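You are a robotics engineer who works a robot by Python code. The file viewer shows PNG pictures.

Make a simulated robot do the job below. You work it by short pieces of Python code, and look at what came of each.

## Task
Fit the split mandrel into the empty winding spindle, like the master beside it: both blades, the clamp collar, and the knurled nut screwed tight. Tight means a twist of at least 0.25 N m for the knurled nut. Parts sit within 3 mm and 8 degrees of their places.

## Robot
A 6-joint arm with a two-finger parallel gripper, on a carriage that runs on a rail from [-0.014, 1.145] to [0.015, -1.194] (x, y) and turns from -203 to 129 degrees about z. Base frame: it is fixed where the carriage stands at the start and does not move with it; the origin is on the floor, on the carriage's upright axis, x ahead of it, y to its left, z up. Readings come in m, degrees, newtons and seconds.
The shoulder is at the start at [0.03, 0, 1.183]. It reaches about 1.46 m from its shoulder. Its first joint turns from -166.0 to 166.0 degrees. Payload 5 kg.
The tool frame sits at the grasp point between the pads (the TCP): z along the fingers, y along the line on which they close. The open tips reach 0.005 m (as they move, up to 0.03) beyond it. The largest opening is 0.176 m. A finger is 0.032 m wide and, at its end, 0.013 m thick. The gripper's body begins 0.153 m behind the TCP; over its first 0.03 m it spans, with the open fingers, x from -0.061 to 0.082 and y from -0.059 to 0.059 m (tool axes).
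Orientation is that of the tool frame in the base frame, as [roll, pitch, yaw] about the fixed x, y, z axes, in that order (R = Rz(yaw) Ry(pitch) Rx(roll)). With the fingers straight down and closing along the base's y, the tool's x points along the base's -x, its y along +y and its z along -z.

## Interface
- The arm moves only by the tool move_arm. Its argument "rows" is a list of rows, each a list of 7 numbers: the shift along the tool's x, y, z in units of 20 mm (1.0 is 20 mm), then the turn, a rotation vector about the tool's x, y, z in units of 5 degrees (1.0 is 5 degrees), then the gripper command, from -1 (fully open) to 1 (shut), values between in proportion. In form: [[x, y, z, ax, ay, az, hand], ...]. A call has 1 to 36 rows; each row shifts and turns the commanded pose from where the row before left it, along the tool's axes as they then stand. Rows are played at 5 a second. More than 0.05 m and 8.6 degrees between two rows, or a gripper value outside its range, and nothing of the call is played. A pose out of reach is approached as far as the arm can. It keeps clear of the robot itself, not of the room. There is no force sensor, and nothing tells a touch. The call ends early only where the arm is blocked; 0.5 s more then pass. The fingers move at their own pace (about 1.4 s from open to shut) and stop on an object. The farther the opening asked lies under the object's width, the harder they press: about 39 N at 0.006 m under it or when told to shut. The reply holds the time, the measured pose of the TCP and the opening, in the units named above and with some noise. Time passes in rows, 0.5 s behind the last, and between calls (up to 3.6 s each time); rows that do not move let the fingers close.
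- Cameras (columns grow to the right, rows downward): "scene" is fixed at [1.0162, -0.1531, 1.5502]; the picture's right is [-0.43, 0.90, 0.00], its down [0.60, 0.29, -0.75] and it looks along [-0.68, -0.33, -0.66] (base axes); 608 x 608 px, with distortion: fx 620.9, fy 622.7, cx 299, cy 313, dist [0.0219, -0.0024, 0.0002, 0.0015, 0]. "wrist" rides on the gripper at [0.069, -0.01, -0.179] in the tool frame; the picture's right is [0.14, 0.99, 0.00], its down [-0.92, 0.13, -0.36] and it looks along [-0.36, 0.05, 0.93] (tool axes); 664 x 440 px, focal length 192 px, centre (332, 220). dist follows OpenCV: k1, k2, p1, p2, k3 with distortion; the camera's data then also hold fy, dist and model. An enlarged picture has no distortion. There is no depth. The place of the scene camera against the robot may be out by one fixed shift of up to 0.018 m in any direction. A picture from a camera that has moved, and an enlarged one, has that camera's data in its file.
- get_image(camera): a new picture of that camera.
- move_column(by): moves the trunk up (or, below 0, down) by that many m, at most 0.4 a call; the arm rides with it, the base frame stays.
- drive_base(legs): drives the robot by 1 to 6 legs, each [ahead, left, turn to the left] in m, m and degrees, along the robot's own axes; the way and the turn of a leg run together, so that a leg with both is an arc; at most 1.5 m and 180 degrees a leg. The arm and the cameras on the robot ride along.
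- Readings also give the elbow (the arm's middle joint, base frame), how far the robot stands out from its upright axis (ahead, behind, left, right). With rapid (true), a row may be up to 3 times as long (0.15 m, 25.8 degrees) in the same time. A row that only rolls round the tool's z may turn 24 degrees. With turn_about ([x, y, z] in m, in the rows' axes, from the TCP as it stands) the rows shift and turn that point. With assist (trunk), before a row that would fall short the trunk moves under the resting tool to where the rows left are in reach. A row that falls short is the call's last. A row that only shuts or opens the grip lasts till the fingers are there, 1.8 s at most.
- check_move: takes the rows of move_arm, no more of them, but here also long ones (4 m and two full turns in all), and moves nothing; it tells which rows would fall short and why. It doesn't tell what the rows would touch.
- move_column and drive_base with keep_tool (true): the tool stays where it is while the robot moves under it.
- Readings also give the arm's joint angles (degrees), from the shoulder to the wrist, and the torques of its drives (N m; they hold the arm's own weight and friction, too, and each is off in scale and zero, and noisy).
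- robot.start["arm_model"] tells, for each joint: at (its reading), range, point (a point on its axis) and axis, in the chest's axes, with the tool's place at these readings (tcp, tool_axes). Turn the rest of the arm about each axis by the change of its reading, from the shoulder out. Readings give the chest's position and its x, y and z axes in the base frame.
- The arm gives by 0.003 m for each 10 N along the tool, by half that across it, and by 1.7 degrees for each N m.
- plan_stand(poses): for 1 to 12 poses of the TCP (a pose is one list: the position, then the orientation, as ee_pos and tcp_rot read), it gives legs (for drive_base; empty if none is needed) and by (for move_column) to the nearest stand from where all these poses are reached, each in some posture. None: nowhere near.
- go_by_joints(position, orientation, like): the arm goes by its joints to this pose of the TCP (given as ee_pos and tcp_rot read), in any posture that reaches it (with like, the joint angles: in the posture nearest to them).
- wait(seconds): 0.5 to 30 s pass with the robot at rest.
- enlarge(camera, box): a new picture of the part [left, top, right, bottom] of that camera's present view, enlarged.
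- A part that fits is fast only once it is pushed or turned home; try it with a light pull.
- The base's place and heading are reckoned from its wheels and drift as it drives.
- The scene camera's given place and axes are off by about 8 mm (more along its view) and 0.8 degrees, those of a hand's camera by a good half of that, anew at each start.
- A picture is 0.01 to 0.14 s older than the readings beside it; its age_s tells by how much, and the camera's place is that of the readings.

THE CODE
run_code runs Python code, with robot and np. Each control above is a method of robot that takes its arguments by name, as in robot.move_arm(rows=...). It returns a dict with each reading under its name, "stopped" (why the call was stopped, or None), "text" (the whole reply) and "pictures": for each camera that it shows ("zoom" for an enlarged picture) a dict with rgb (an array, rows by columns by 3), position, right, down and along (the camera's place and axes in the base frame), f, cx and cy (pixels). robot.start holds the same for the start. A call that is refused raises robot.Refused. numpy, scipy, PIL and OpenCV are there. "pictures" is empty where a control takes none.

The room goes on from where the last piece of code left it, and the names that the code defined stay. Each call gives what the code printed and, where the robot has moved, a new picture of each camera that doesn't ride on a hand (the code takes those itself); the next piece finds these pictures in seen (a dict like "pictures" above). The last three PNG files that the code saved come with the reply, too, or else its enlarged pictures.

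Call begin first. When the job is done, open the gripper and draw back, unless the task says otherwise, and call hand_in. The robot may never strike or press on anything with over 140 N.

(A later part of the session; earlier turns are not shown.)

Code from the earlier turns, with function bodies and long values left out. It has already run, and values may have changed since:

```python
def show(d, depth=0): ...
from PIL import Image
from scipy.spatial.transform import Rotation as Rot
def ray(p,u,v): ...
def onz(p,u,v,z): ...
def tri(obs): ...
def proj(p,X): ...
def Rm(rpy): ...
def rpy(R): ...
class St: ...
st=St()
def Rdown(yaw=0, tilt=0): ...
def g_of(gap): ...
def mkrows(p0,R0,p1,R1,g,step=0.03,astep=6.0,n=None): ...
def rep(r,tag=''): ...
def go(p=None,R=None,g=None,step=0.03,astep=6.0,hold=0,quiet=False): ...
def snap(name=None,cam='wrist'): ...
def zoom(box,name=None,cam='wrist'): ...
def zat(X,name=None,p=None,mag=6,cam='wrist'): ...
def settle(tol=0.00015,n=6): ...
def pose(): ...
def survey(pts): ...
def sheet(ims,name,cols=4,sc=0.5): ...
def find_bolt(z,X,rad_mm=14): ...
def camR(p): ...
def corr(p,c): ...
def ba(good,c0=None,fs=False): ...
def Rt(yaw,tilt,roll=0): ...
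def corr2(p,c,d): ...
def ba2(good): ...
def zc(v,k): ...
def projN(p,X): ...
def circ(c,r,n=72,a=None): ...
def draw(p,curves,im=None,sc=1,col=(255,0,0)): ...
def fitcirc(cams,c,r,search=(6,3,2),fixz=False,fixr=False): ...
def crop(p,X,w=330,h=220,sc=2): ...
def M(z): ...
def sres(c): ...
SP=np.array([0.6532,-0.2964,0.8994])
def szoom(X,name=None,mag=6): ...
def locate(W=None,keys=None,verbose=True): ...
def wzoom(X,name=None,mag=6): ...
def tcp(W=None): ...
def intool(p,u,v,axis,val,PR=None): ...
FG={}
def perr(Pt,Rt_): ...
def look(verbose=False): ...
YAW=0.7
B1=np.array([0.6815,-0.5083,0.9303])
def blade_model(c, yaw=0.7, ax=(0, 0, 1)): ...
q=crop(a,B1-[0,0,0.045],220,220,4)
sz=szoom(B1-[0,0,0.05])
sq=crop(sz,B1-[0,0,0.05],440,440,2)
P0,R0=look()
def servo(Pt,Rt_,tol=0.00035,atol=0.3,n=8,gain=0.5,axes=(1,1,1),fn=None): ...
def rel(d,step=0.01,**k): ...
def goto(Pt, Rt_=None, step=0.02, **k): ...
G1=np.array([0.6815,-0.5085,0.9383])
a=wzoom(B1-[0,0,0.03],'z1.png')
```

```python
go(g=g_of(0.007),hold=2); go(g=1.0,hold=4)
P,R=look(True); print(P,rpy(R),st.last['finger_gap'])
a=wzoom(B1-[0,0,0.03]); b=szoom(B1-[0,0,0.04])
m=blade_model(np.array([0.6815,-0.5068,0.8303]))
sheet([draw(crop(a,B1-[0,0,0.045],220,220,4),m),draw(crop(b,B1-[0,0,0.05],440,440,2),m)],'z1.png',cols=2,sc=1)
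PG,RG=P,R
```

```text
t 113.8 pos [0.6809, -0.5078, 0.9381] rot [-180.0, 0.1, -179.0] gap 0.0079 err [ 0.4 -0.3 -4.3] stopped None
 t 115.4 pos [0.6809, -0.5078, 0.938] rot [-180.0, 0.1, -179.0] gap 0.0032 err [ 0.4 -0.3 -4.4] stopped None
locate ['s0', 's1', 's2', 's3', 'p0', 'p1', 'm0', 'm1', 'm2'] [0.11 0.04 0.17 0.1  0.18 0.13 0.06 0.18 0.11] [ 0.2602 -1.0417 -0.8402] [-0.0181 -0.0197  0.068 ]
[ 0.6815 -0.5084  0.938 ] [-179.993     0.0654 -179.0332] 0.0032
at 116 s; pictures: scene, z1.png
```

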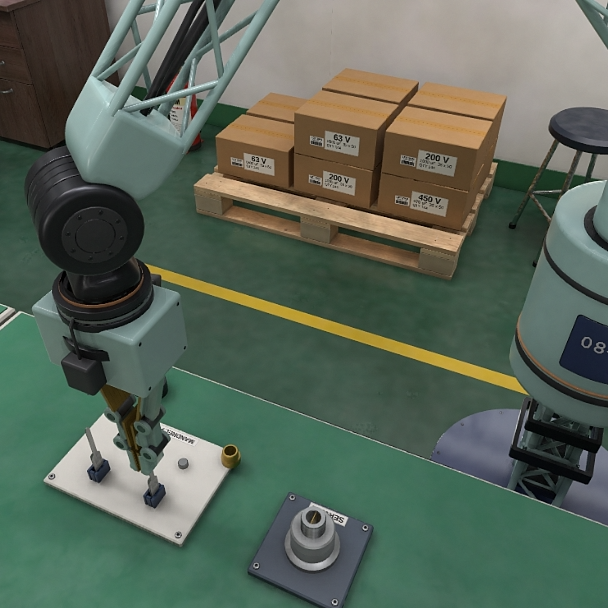

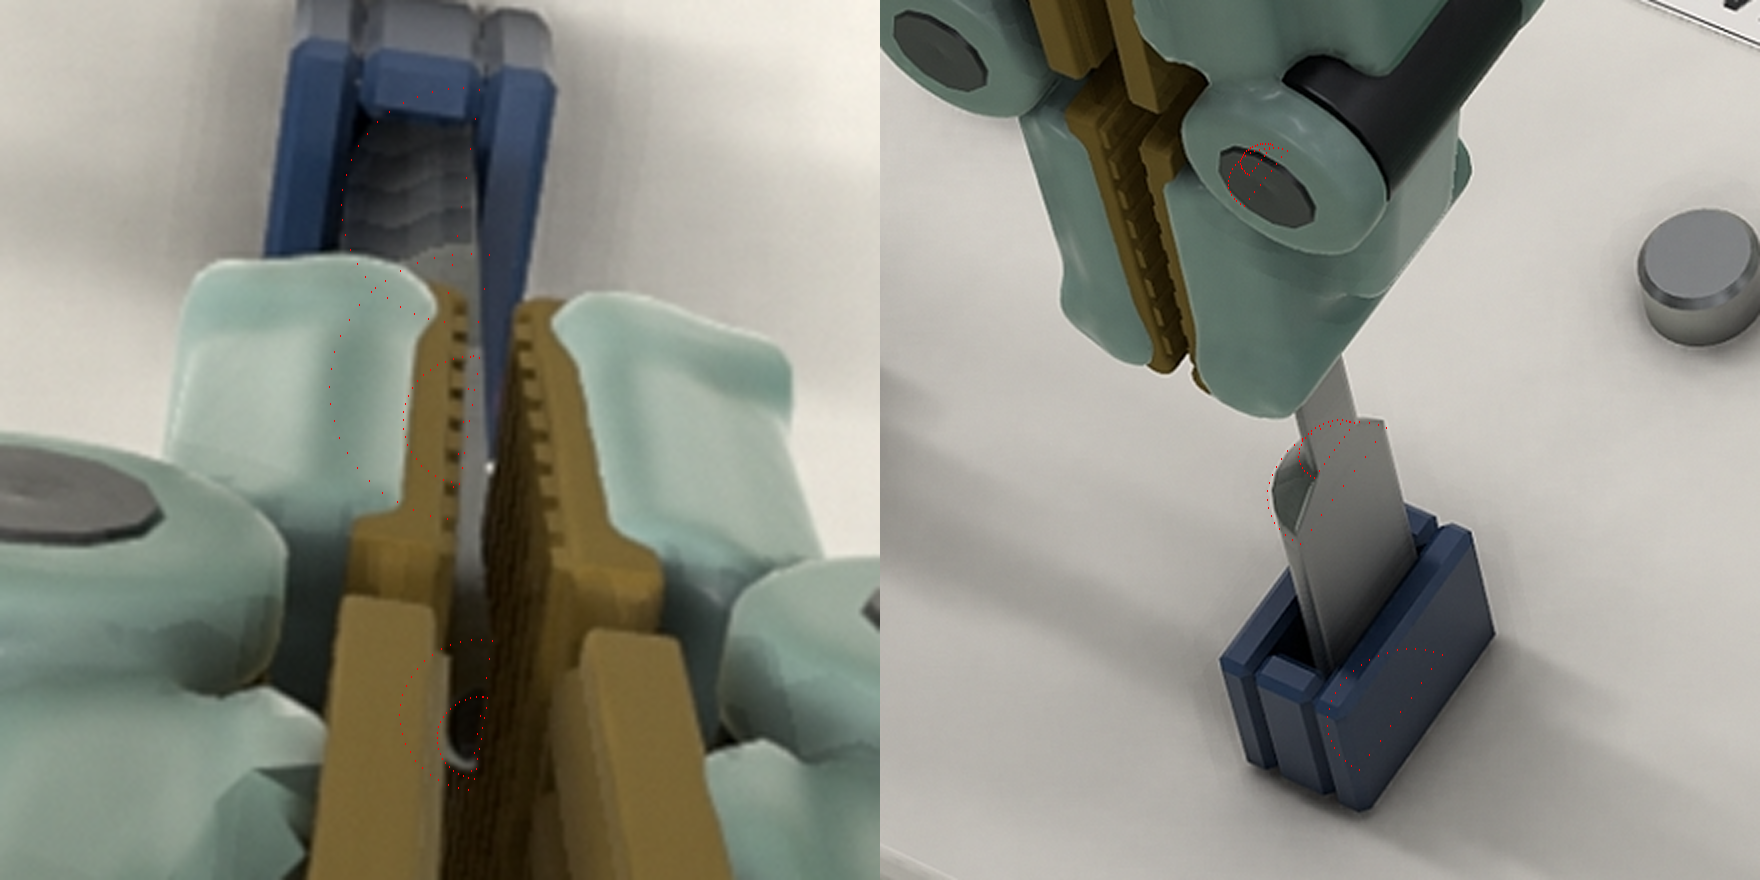

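```python
cB=RG.T@(np.array([0.6815,-0.5068,0.8303])-PG); print(cB)
def bl_now(cB_=None,P=None,R=None):
    P,R=tcp()
    c=P+R@(cB if cB_ is None else cB_)
    return c,-R[:,2],rpy(R)[2]-180
rel([0,0,25],step=0.004); rel([0,0,65],step=0.012)
P,R=look(True); c,ax,yw=bl_now(); print(c,ax,yw,st.last['finger_gap'])
m=blade_model(c,yw,ax)
a=wzoom(c+[0,0,0.02]); b=szoom(c+[0,0,0.04])
sheet([draw(crop(a,c+[0,0,0.02],220,220,4),m),draw(crop(b,c+[0,0,0.035],440,440,2),m)],'z1.png',cols=2,sc=1)
```

```text
[0.0001 0.0016 0.1076]
 t 118.1 pos [0.6809, -0.5072, 0.9647] rot [-180.0, 0.1, -179.0] gap 0.0032 err [ 0.4  0.3 -2.7] stopped None
 t 119.7 pos [0.6813, -0.5081, 1.0275] rot [-180.0, 0.1, -179.0] gap 0.0032 err [ 0.8 -0.6 -4.9] stopped None
locate ['s0', 's1', 's2', 's3', 'p0', 'p1', 'p2', 'm0', 'm1', 'm2'] [0.1  0.06 0.15 0.27 0.19 0.26 0.06 0.04 0.06 0.11] [-0.3045  0.0654 -0.5031] [ 0.0502 -0.0099  0.0439]
[ 0.6808 -0.5061  0.9214] [-0.0016  0.0003  1.    ] -359.03645572289764 0.0032
at 121 s; pictures: scene, z1.png
```

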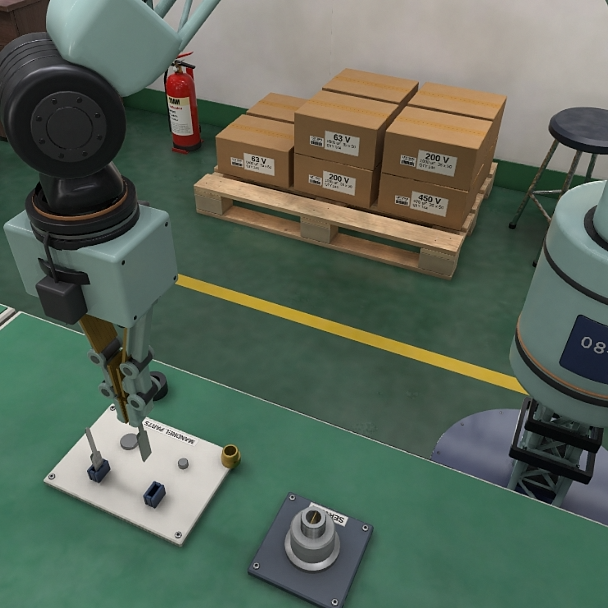

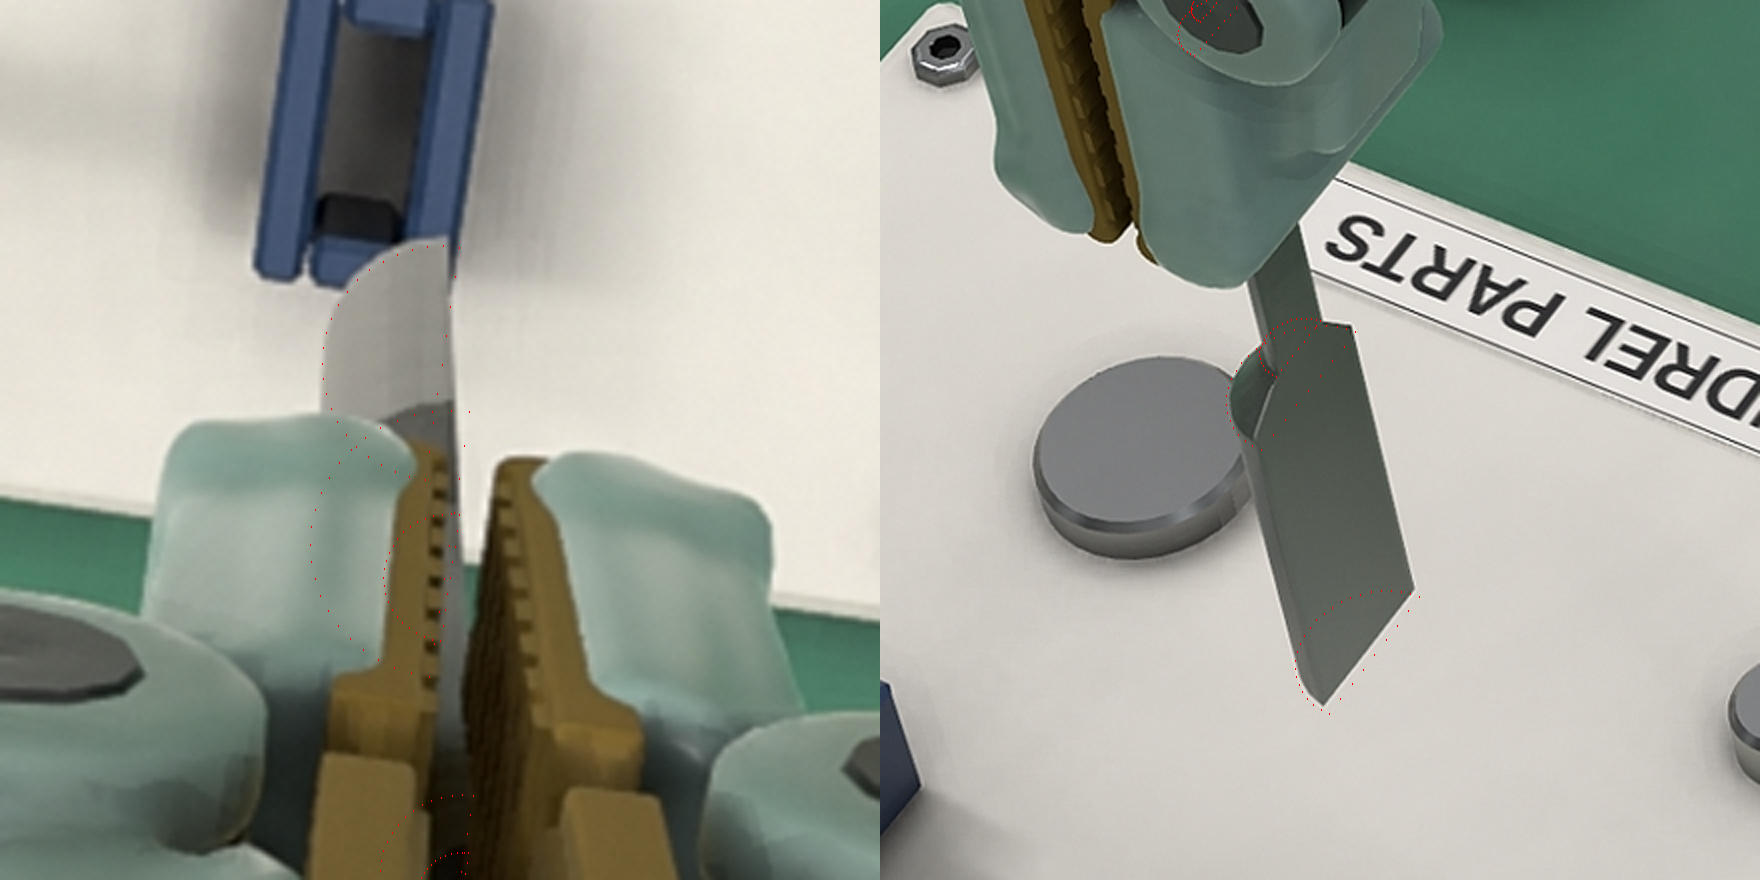

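```python
qa=crop(a,c+[0,0,0.02],220,220,4); qb=crop(b,c+[0,0,0.035],440,440,2)
X,e=tri([(qa,446,237),(qb,534,589)]); print((X-c)*1000,e,(onz(qb,443,706,X[2])-c)*1000)
RT=Rdown(YAW)
def tcp_for(cw,cT,Rt_): return np.array(cw)-Rt_@cT
goto(tcp_for(SP+[0,0,0.02],cB,RT),RT,step=0.025); look()
goto(tcp_for(SP+[0,0,0.006],cB,RT),RT,step=0.005)
servo(tcp_for(SP+[0,0,0.006],cB,RT),RT,tol=np.array([0.0005,0.0005,0.001]))
def view_blade(name='z1.png',cT=None,yoff=0):
    c,ax,yw=bl_now(cT); print('foot rel spindle',np.round((c-SP)*1000,2),'axis',np.round(np.degrees(ax[:2]),2),'yaw',round(yw%360,2))
    m=blade_model(c,yw+yoff,ax)[:4]+[circ(SP,0.0091)]
    a=wzoom(c); b=szoom(c+[0,0,0.01])
    qa=crop(a,c,160,160,5); qb=crop(b,c+[0,0,0.01],266,266,3)
    sheet([draw(qa,m),draw(qb,m)],name,cols=2,sc=1)
    return qa,qb,c
qa,qb,c=view_blade()
```

```text
[-8.3718 -1.0891 -0.0311] [1.4485085686613935e-05, 1.4485085686702636e-05] [ 7.4457 -0.9148 -0.0311]
 t 123.0 pos [0.6518, -0.2992, 1.0248] rot [-179.7, 0.0, -179.5] gap 0.0032 err [-1.2 -1.4 -5.7] stopped None
 t 125.0 pos [0.6534, -0.2959, 1.0122] rot [-180.0, -0.3, -179.1] gap 0.0032 err [-0.2  0.5 -4.4] stopped None
  servo 0 [-0.06 -1.79  0.48] [ 0.01 -0.1  -0.26]
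  servo 8 [ 0.21  0.66 -0.44] [-0.04 -0.13 -0.26]
foot rel spindle [-0.46 -0.59  6.44] axis [ 0.13 -0.04] yaw 0.96
at 138 s; pictures: scene, z1.png
```

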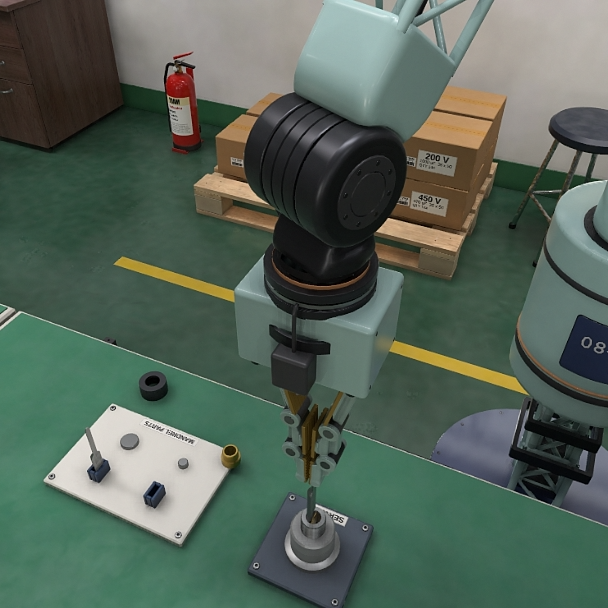

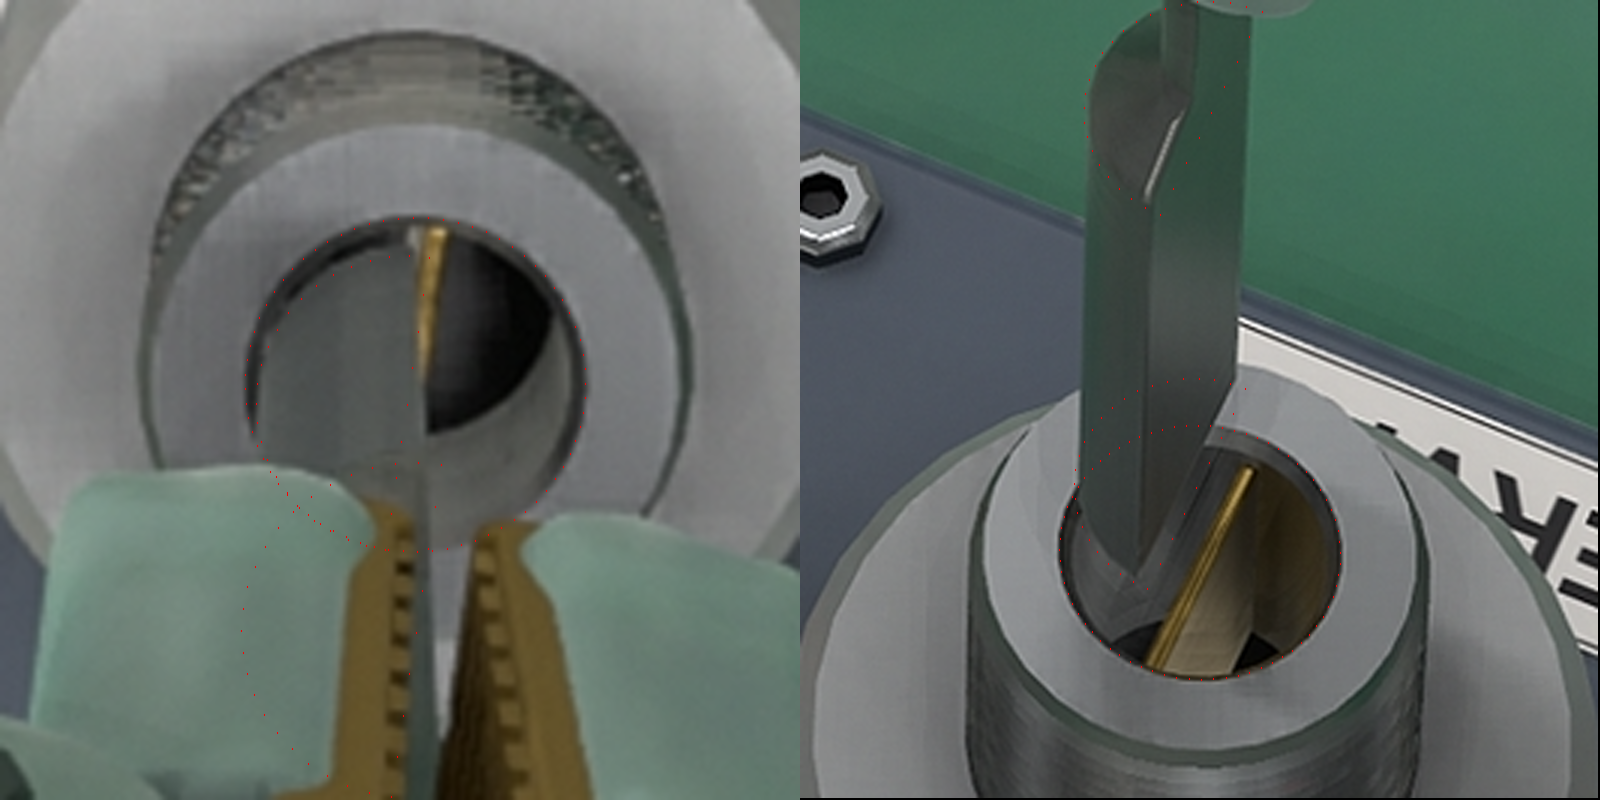

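```python
X,e=tri([(qa,415,247),(qb,434,381)]); print((X-c)*1000,e,(onz(qb,336,573,X[2])-c)*1000)
cB=cB+np.array([0.0003,0,0])
def footerr(tgt):
    def fn():
        P,R=tcp(); return np.array(tgt)-(P+R@cB), Rot.from_matrix(RT@R.T).as_rotvec()
    return fn
rel([0,0,-4.5],step=0.003)
servo(None,None,tol=np.array([0.0004,0.0004,0.001]),atol=0.4,gain=0.4,n=12,fn=footerr(SP+[0,-0.00025,0.0018]))
qa,qb,c=view_blade()
```

```text
[-8.204  -0.9746 -0.2259] [6.714034390528321e-05, 6.714034390526048e-05] [ 7.1041 -1.0143 -0.2259]
 t 138.5 pos [0.6544, -0.2982, 1.0099] rot [-179.9, -0.1, -179.0] gap 0.0032 err [ 2.1  0.  -2.8] stopped None
  servo 0 [ 0.96 -0.07 -0.47] [-0.03 -0.12 -0.26]
  servo 6 [ 0.13 -0.35  0.31] [-0.02 -0.11 -0.26]
foot rel spindle [-0.13  0.1   1.49] axis [ 0.11 -0.02] yaw 0.96
at 149 s; pictures: scene, z1.png
```

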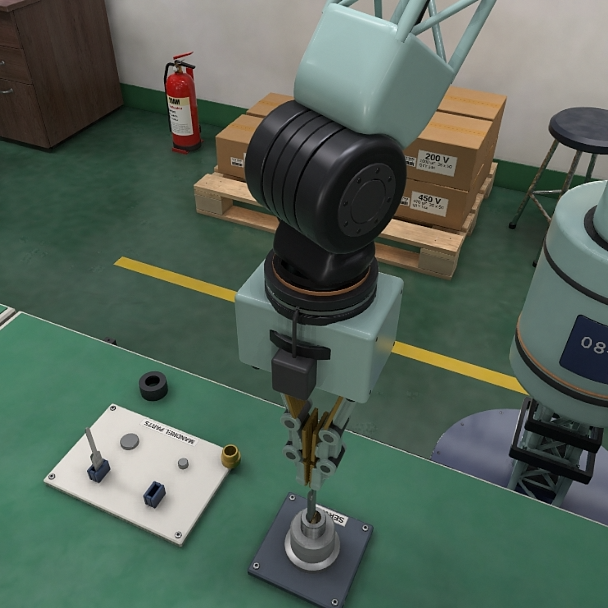

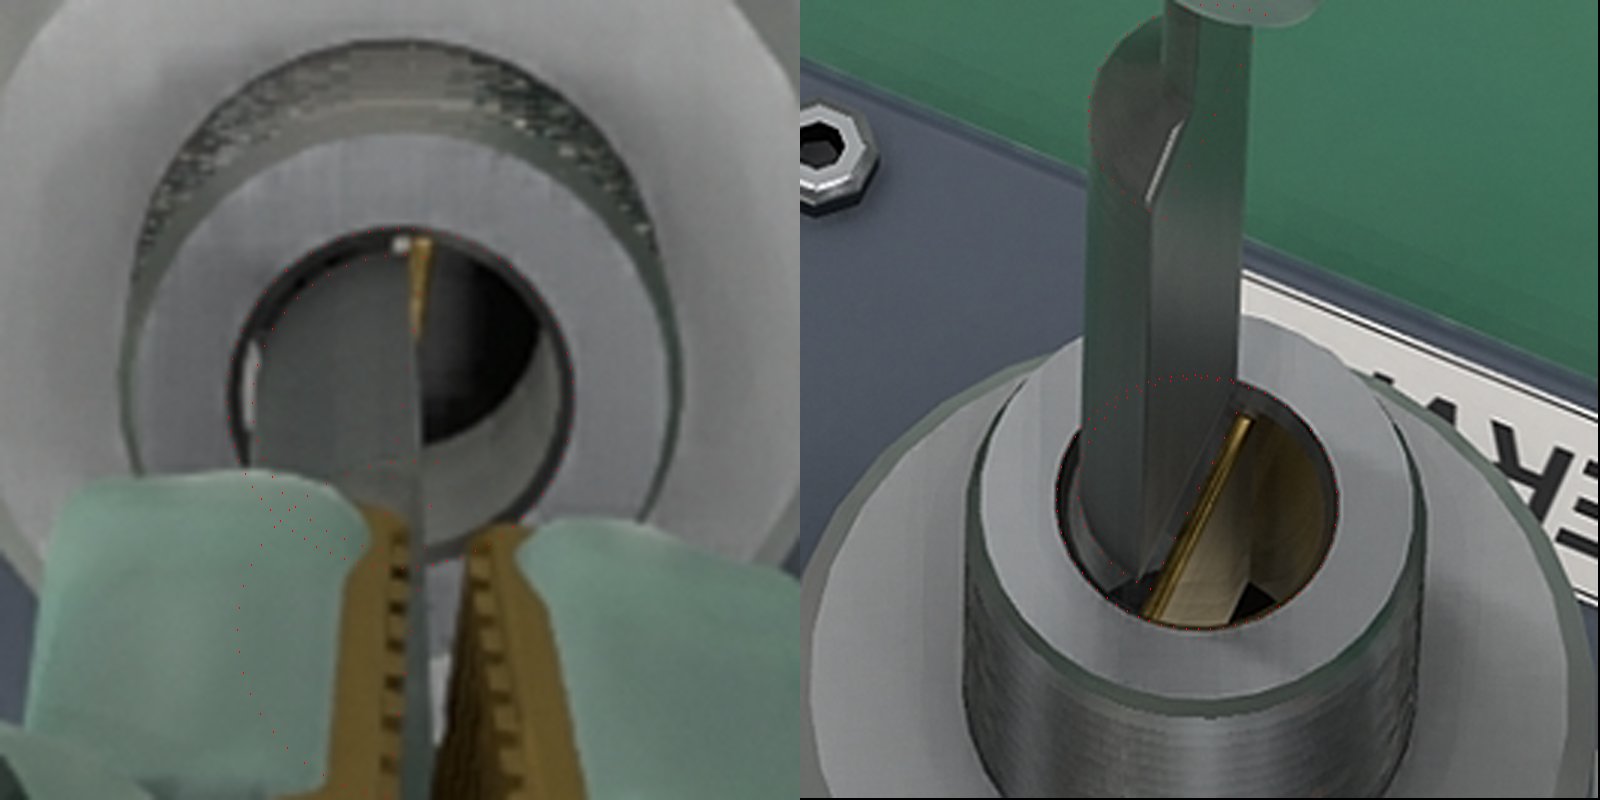

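```python
def descend(n,dz=2.5,cT=None,tgt=(0,-0.00015),lim=2.2,k=0.3):
    P,R=tcp(); cT=cB if cT is None else cT
    z0=(P+R@cT)[2]; lag=0
    for i in range(n):
        f=P+R@cT-SP; cx=-k*(f[:2]-np.array(tgt))*1000
        rel([cx[0],cx[1],-dz],step=0.0013,quiet=True); P,R=look(); f=P+R@cT-SP
        lag=((P+R@cT)[2]-(z0-(i+1)*dz/1000))*1000
        print(i,'foot',np.round(f*1000,2),'lag',round(lag,2),'tilt',np.round(np.degrees(-R[:2,2]),2),'tq',st.last['joint torques'],st.last['finger_gap'])
        if lag>lim: print('lagging'); break
descend(3)
qa,qb,c=view_blade()
```

```text
0 foot [-0.14  0.08 -0.04] lag 0.97 tilt [ 0.12 -0.03] tq [2.11, -57.2, -0.86, -10.43, -0.19, 0.15, 0.41] 0.0032
1 foot [-0.12  0.04 -2.57] lag 0.94 tilt [ 0.12 -0.03] tq [2.23, -56.17, -0.5, -10.98, -0.07, -0.17, 0.28] 0.0032
2 foot [-0.15  0.02 -5.13] lag 0.88 tilt [ 0.13 -0.03] tq [1.8, -56.8, -1.24, -10.57, -0.05, -0.05, 0.35] 0.0032
foot rel spindle [-0.15  0.02 -5.13] axis [ 0.13 -0.03] yaw 0.96
at 154 s; pictures: scene, z1.png
```

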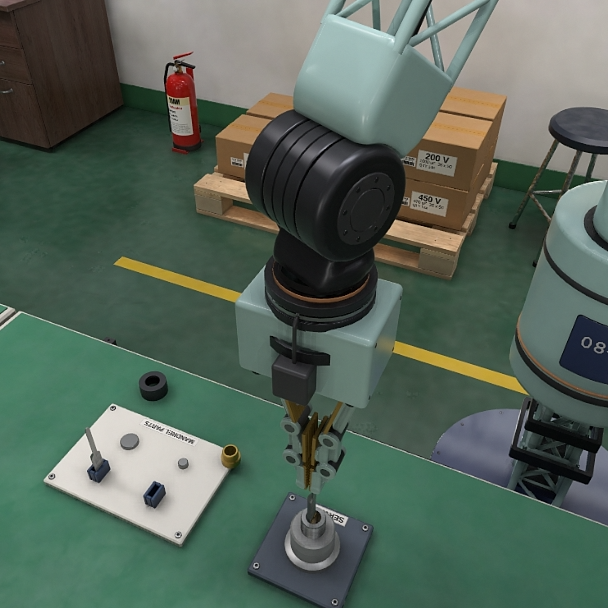

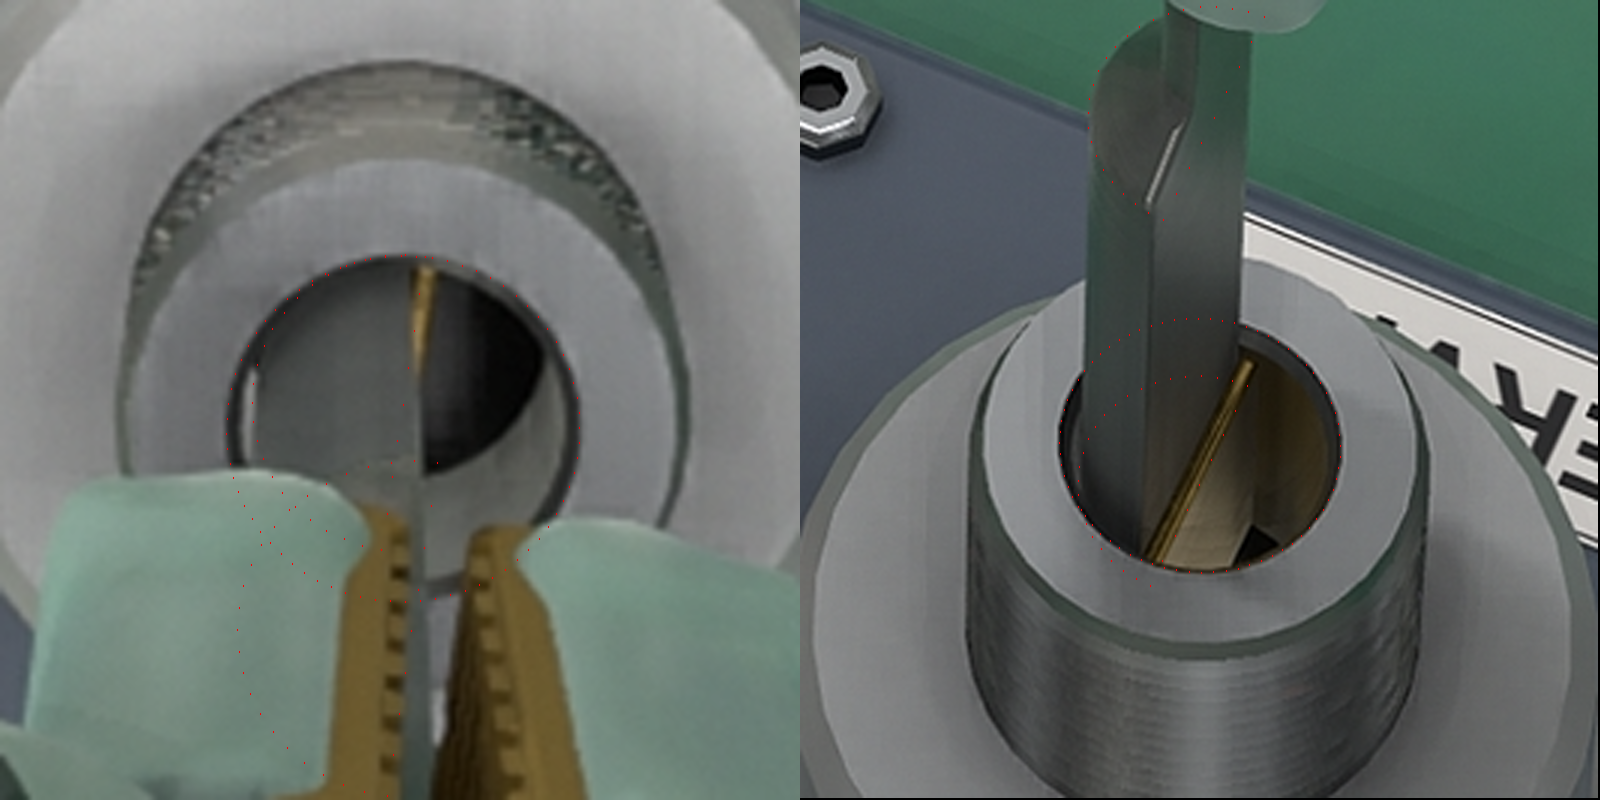

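```python
descend(5,2.5,lim=1.5,k=0.15)
descend(4,1.5,lim=1.8,k=0.0)
qa,qb,c=view_blade()
```

```text
0 foot [-0.15  0.02 -7.68] lag -0.05 tilt [ 0.13 -0.03] tq [2.88, -55.41, -1.31, -9.65, -0.4, -0.31, 0.22] 0.0032
1 foot [ -0.27   0.02 -10.21] lag -0.08 tilt [ 0.12 -0.03] tq [1.44, -56.14, 0.18, -9.9, -0.19, 0.01, 0.23] 0.0032
2 foot [ -0.27  -0.   -11.76] lag 0.87 tilt [ 0.14 -0.04] tq [2.55, -56.23, -0.3, -11.86, -0.08, -0.33, 0.21] 0.0032
3 foot [ -0.28   0.06 -14.76] lag 0.37 tilt [ 0.15 -0.03] tq [1.84, -58.37, -3.02, -10.52, -0.31, -0.37, 0.26] 0.0032
4 foot [ -0.31   0.07 -17.36] lag 0.27 tilt [ 0.13 -0.02] tq [2.27, -55.27, -2.0, -10.36, -0.16, -0.32, 0.32] 0.0032
0 foot [ -0.28   0.02 -18.48] lag 0.38 tilt [ 0.13 -0.02] tq [3.18, -55.89, -1.71, -10.98, -0.08, -0.35, 0.26] 0.0032
1 foot [ -0.35   0.3  -20.48] lag -0.12 tilt [0.08 0.03] tq [1.95, -55.99, -1.51, -10.43, -0.09, -0.18, 0.16] 0.0032
2 foot [ -0.36   0.3  -20.89] lag 0.97 tilt [0.08 0.01] tq [2.23, -53.52, -2.31, -8.77, 0.19, -0.2, 0.37] 0.0032
3 foot [ -0.36   0.29 -20.91] lag 2.46 tilt [0.09 0.01] tq [2.25, -53.27, -1.55, -8.67, -0.17, -0.26, 0.27] 0.0032
lagging
foot rel spindle [ -0.36   0.29 -20.91] axis [0.09 0.01] yaw 0.96
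at 169 s; pictures: scene, z1.png
```

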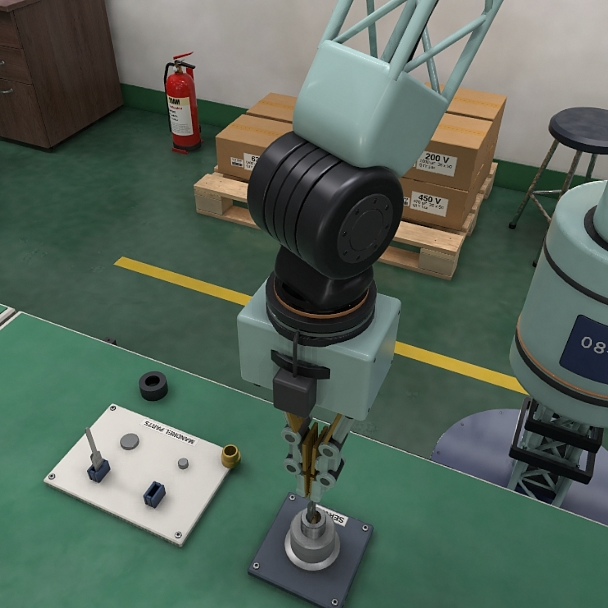

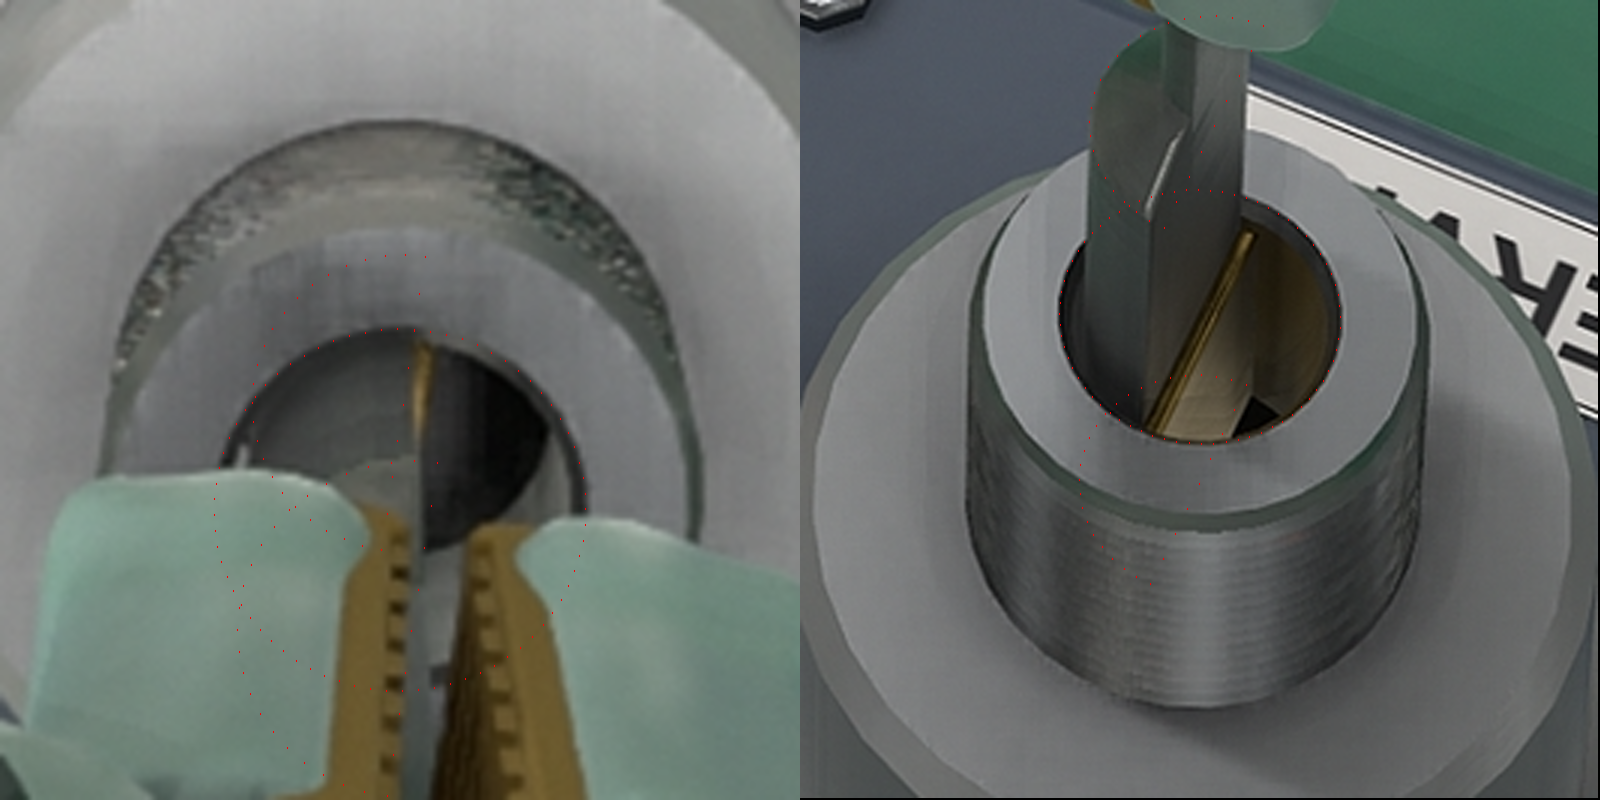

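```python
rel([0,0,1.5],quiet=True); go(g=g_of(0.008),hold=3); go(g=g_of(0.02),hold=2)
rel([0,0,40],step=0.008); P,R=look(True)
c=SP+[0,0,-0.0209]; m=blade_model(c)
a=wzoom(SP+[0,0,0.04]); b=szoom(SP+[0,0,0.04])
qa=crop(a,SP+[0,0,0.04],220,220,4); qb=crop(b,SP+[0,0,0.04],440,440,2)
sheet([draw(qa,m),draw(qb,m)],'z1.png',cols=2,sc=1)
```

```text
t 169.8 pos [0.6549, -0.2981, 0.9863] rot [180.0, -0.1, -179.0] gap 0.0078 err [ 1.7 -0.1 -1.8] stopped None
 t 170.8 pos [0.6549, -0.2982, 0.9863] rot [180.0, -0.1, -179.0] gap 0.0199 err [ 1.7 -0.2 -1.8] stopped None
 t 172.3 pos [0.6531, -0.2992, 1.0272] rot [180.0, 0.0, -179.0] gap 0.0199 err [-0.1 -1.2 -0.9] stopped None
locate ['s0', 's1', 'p0', 'p1', 'p2', 'm0', 'm1', 'm2'] [0.06 0.03 0.12 0.12 0.07 0.17 0.01 0.17] [-0.2435  0.0832 -0.5522] [0.0166 0.0043 0.037 ]
at 173 s; pictures: scene, z1.png
```

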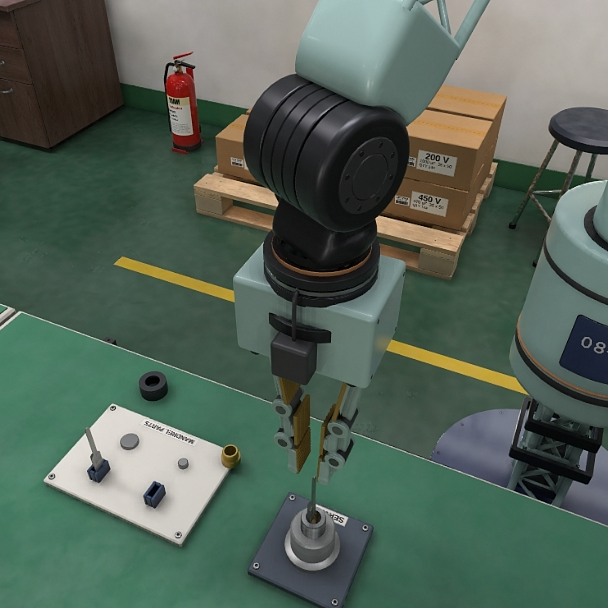

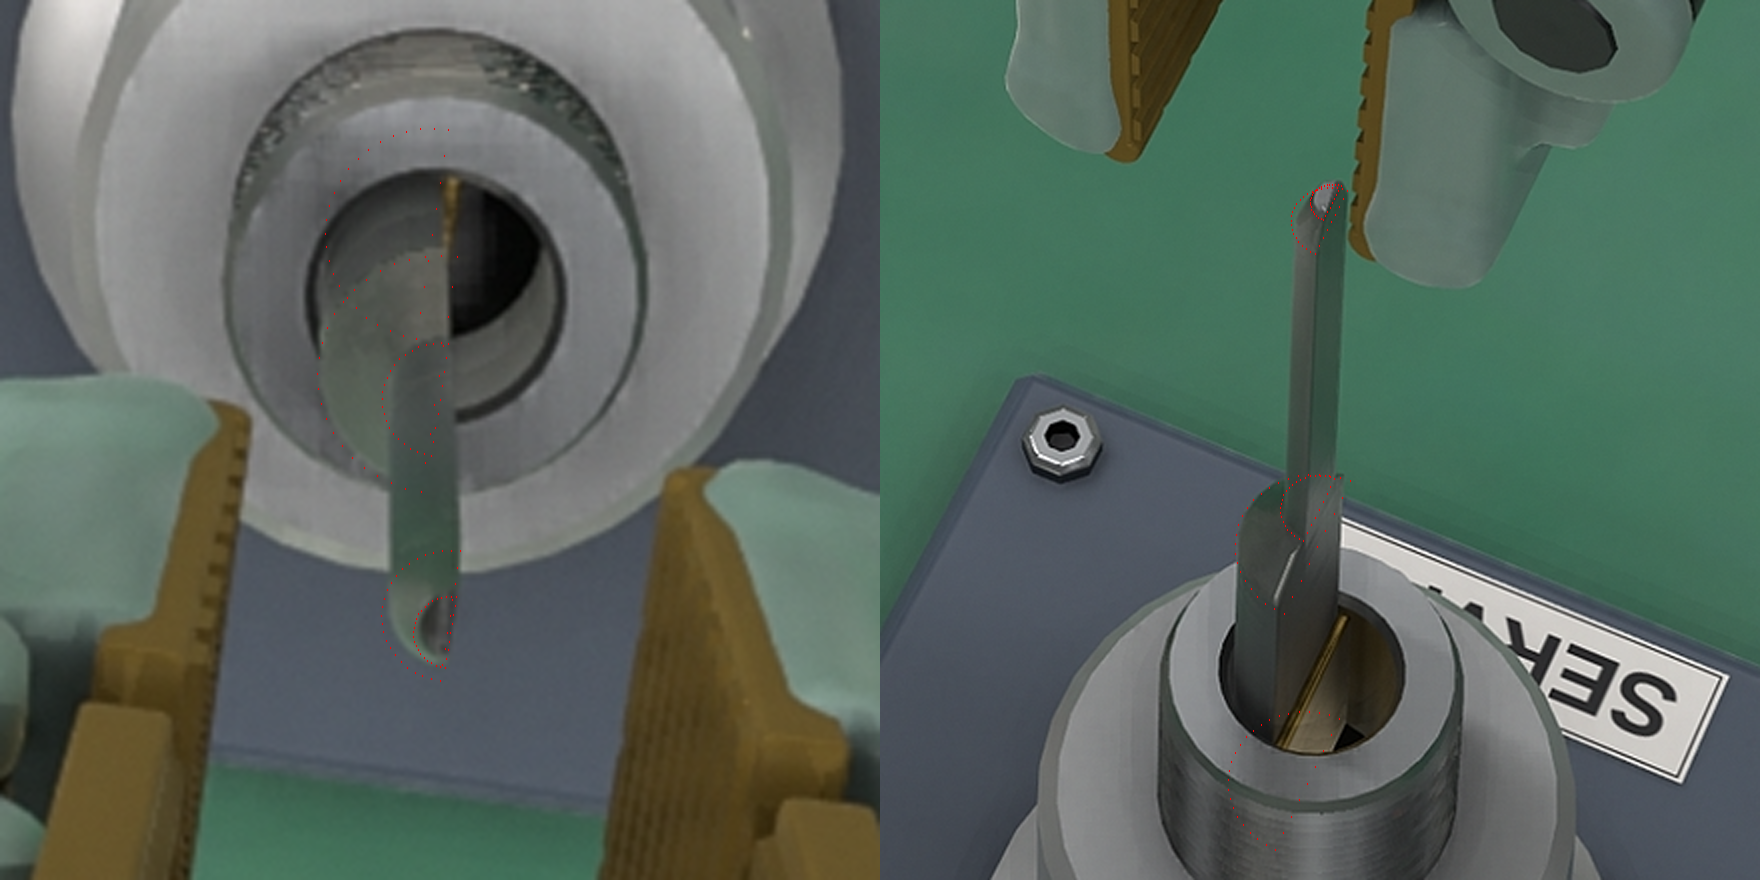

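```python
rel([0,0,15],quiet=True)
B0=np.array([0.6826,-0.5985,0.9303])
R180=Rdown(YAW-180)
go([0.668,-0.45,1.03],Rdown(-90),g=g_of(0.03),astep=8); go([B0[0],B0[1]-0.0114,1.0],R180,astep=8)
print(st.last['joint angles'])
look(); goto([B0[0],B0[1]-0.0114,0.98],R180); P,R=look(True); print(P,rpy(R))
c0=np.array([0.6826,-0.5969,0.8303]); m=blade_model(c0)
a=wzoom(B0-[0,0,0.045]); b=szoom(B0-[0,0,0.05])
qa=crop(a,B0-[0,0,0.045],220,220,4); qb=crop(b,B0-[0,0,0.05],440,440,2)
sheet([draw(qa,m),draw(qb,m)],'z1.png',cols=2,sc=1)
```

```text
t 176.9 pos [0.6707, -0.4486, 1.0281] rot [-179.8, -0.2, 90.0] gap 0.0301 err [ 2.7  1.4 -1.9] stopped None
 t 179.8 pos [0.6814, -0.6107, 0.998] rot [-180.0, 0.0, 0.5] gap 0.0301 err [-1.2 -0.8 -2. ] stopped None
[43.2, 46.6, 0.0, 83.0, 0.0, 50.4, 136.4]
 t 181.5 pos [0.6817, -0.6093, 0.9795] rot [-179.7, 0.2, 0.7] gap 0.0301 err [-1.6 -1.  -1.9] stopped None
locate ['s0', 's1', 's2', 's3', 'p1', 'p2', 'm0'] [0.04 0.16 0.2  0.14 0.14 0.13 0.11] [0.8351 0.2716 1.4462] [ 0.0359 -0.0434 -0.0268]
[ 0.6822 -0.6096  0.9793] [-179.8216    0.1087    0.6691]
at 183 s; pictures: scene, z1.png
```

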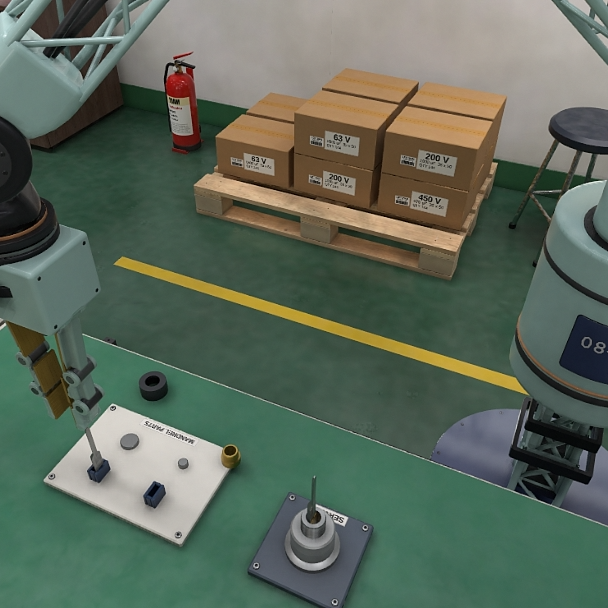

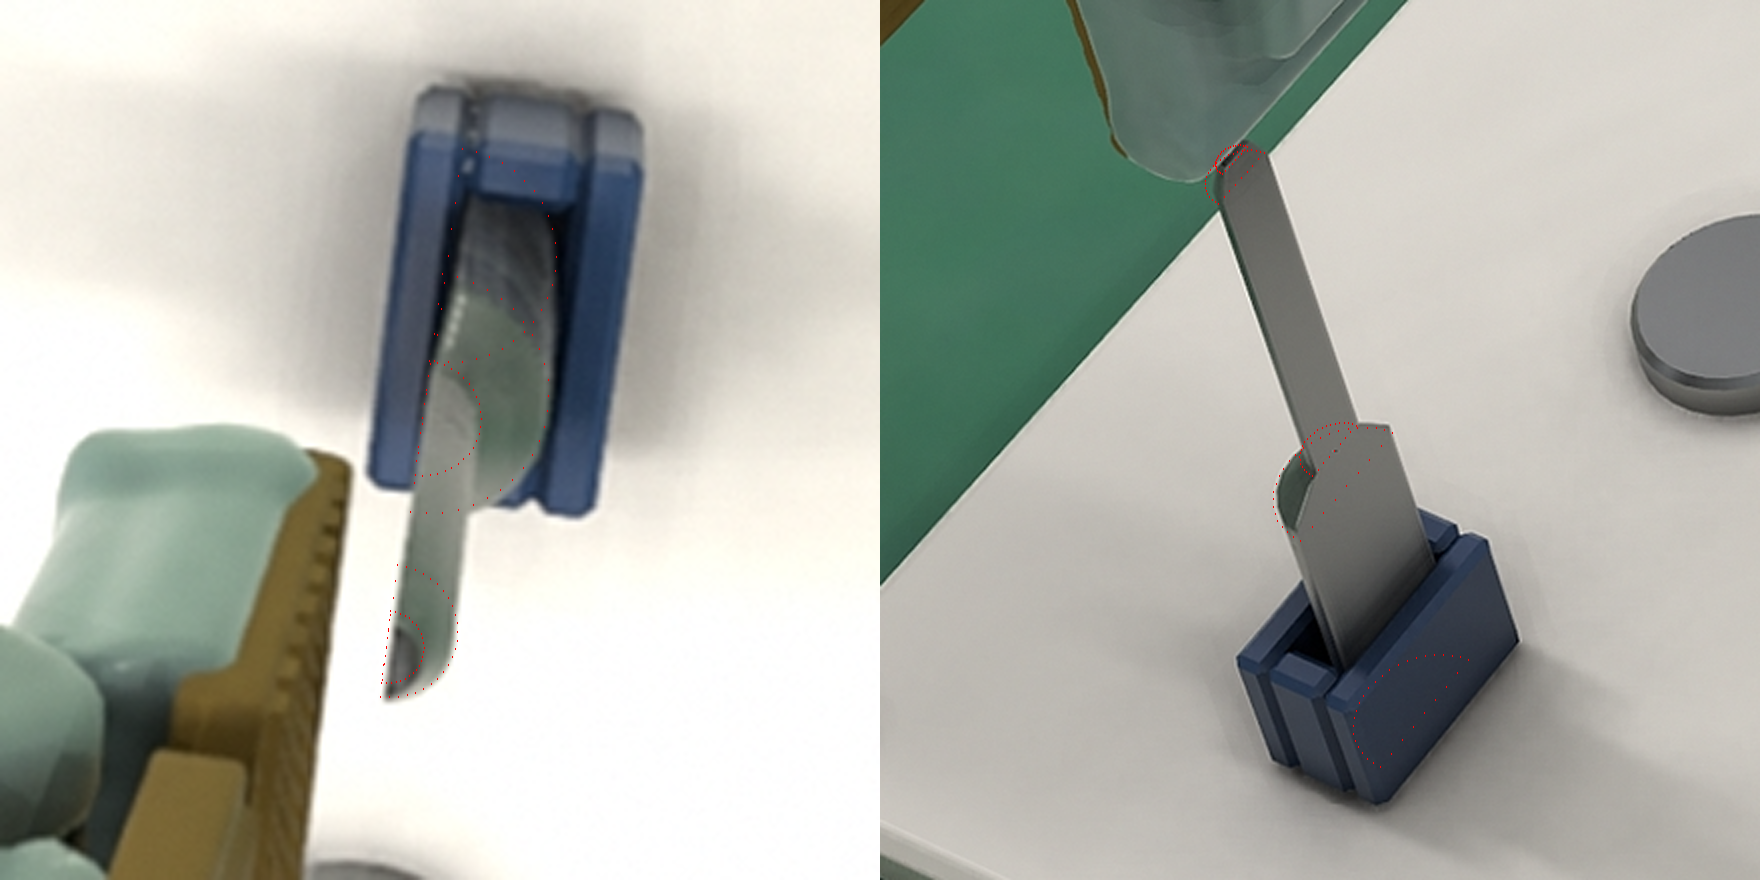

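```python
c0=np.array([0.6823,-0.5970,0.8303])
G0=np.array([0.6823,-0.5986,0.9455])
goto(G0+[0,0,0.025],R180,g=g_of(0.016)); look(); goto(G0,R180,step=0.008)
P,R=servo(G0,R180,tol=np.array([0.001,0.0004,0.0005]),gain=0.4,n=12)
go(g=g_of(0.007),hold=2); go(g=1.0,hold=4)
P,R=look(True); print(P,rpy(R),st.last['finger_gap']); PG,RG=P,R
m=blade_model(c0)
a=wzoom(B0-[0,0,0.045]); b=szoom(B0-[0,0,0.05])
qa=crop(a,B0-[0,0,0.045],220,220,4); qb=crop(b,B0-[0,0,0.05],440,440,2)
sheet([draw(qa,m),draw(qb,m)],'z1.png',cols=2,sc=1)
```

```text
t 183.3 pos [0.684, -0.5991, 0.9698] rot [-179.8, 0.1, 0.7] gap 0.016 err [ 0.6 -1.7 -2.8] stopped None
 t 185.5 pos [0.6829, -0.5994, 0.9451] rot [179.8, 0.0, 0.7] gap 0.016 err [ 0.4 -2.4 -2.7] stopped None
  servo 0 [ 0.47  0.49 -0.35] [0.27 0.09 0.04]
  servo 1 [-0.33  0.01 -0.41] [0.28 0.13 0.03]
 t 188.9 pos [0.6842, -0.5975, 0.9466] rot [179.7, -0.1, 0.7] gap 0.0081 err [ 1.5 -0.7 -1.1] stopped None
 t 190.3 pos [0.6842, -0.5975, 0.9465] rot [179.7, -0.1, 0.7] gap 0.0029 err [ 1.5 -0.7 -1.2] stopped None
locate ['s0', 's1', 's2', 's3', 'p1', 'p2'] [0.09 0.17 0.23 0.08 0.18 0.27] [ 0.3915 -0.4979 -0.8917] [ 0.009  -0.0225 -0.0487]
[ 0.6827 -0.5986  0.9458] [179.7115  -0.1165   0.6732] 0.0029
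at 191 s; pictures: scene, z1.png
```

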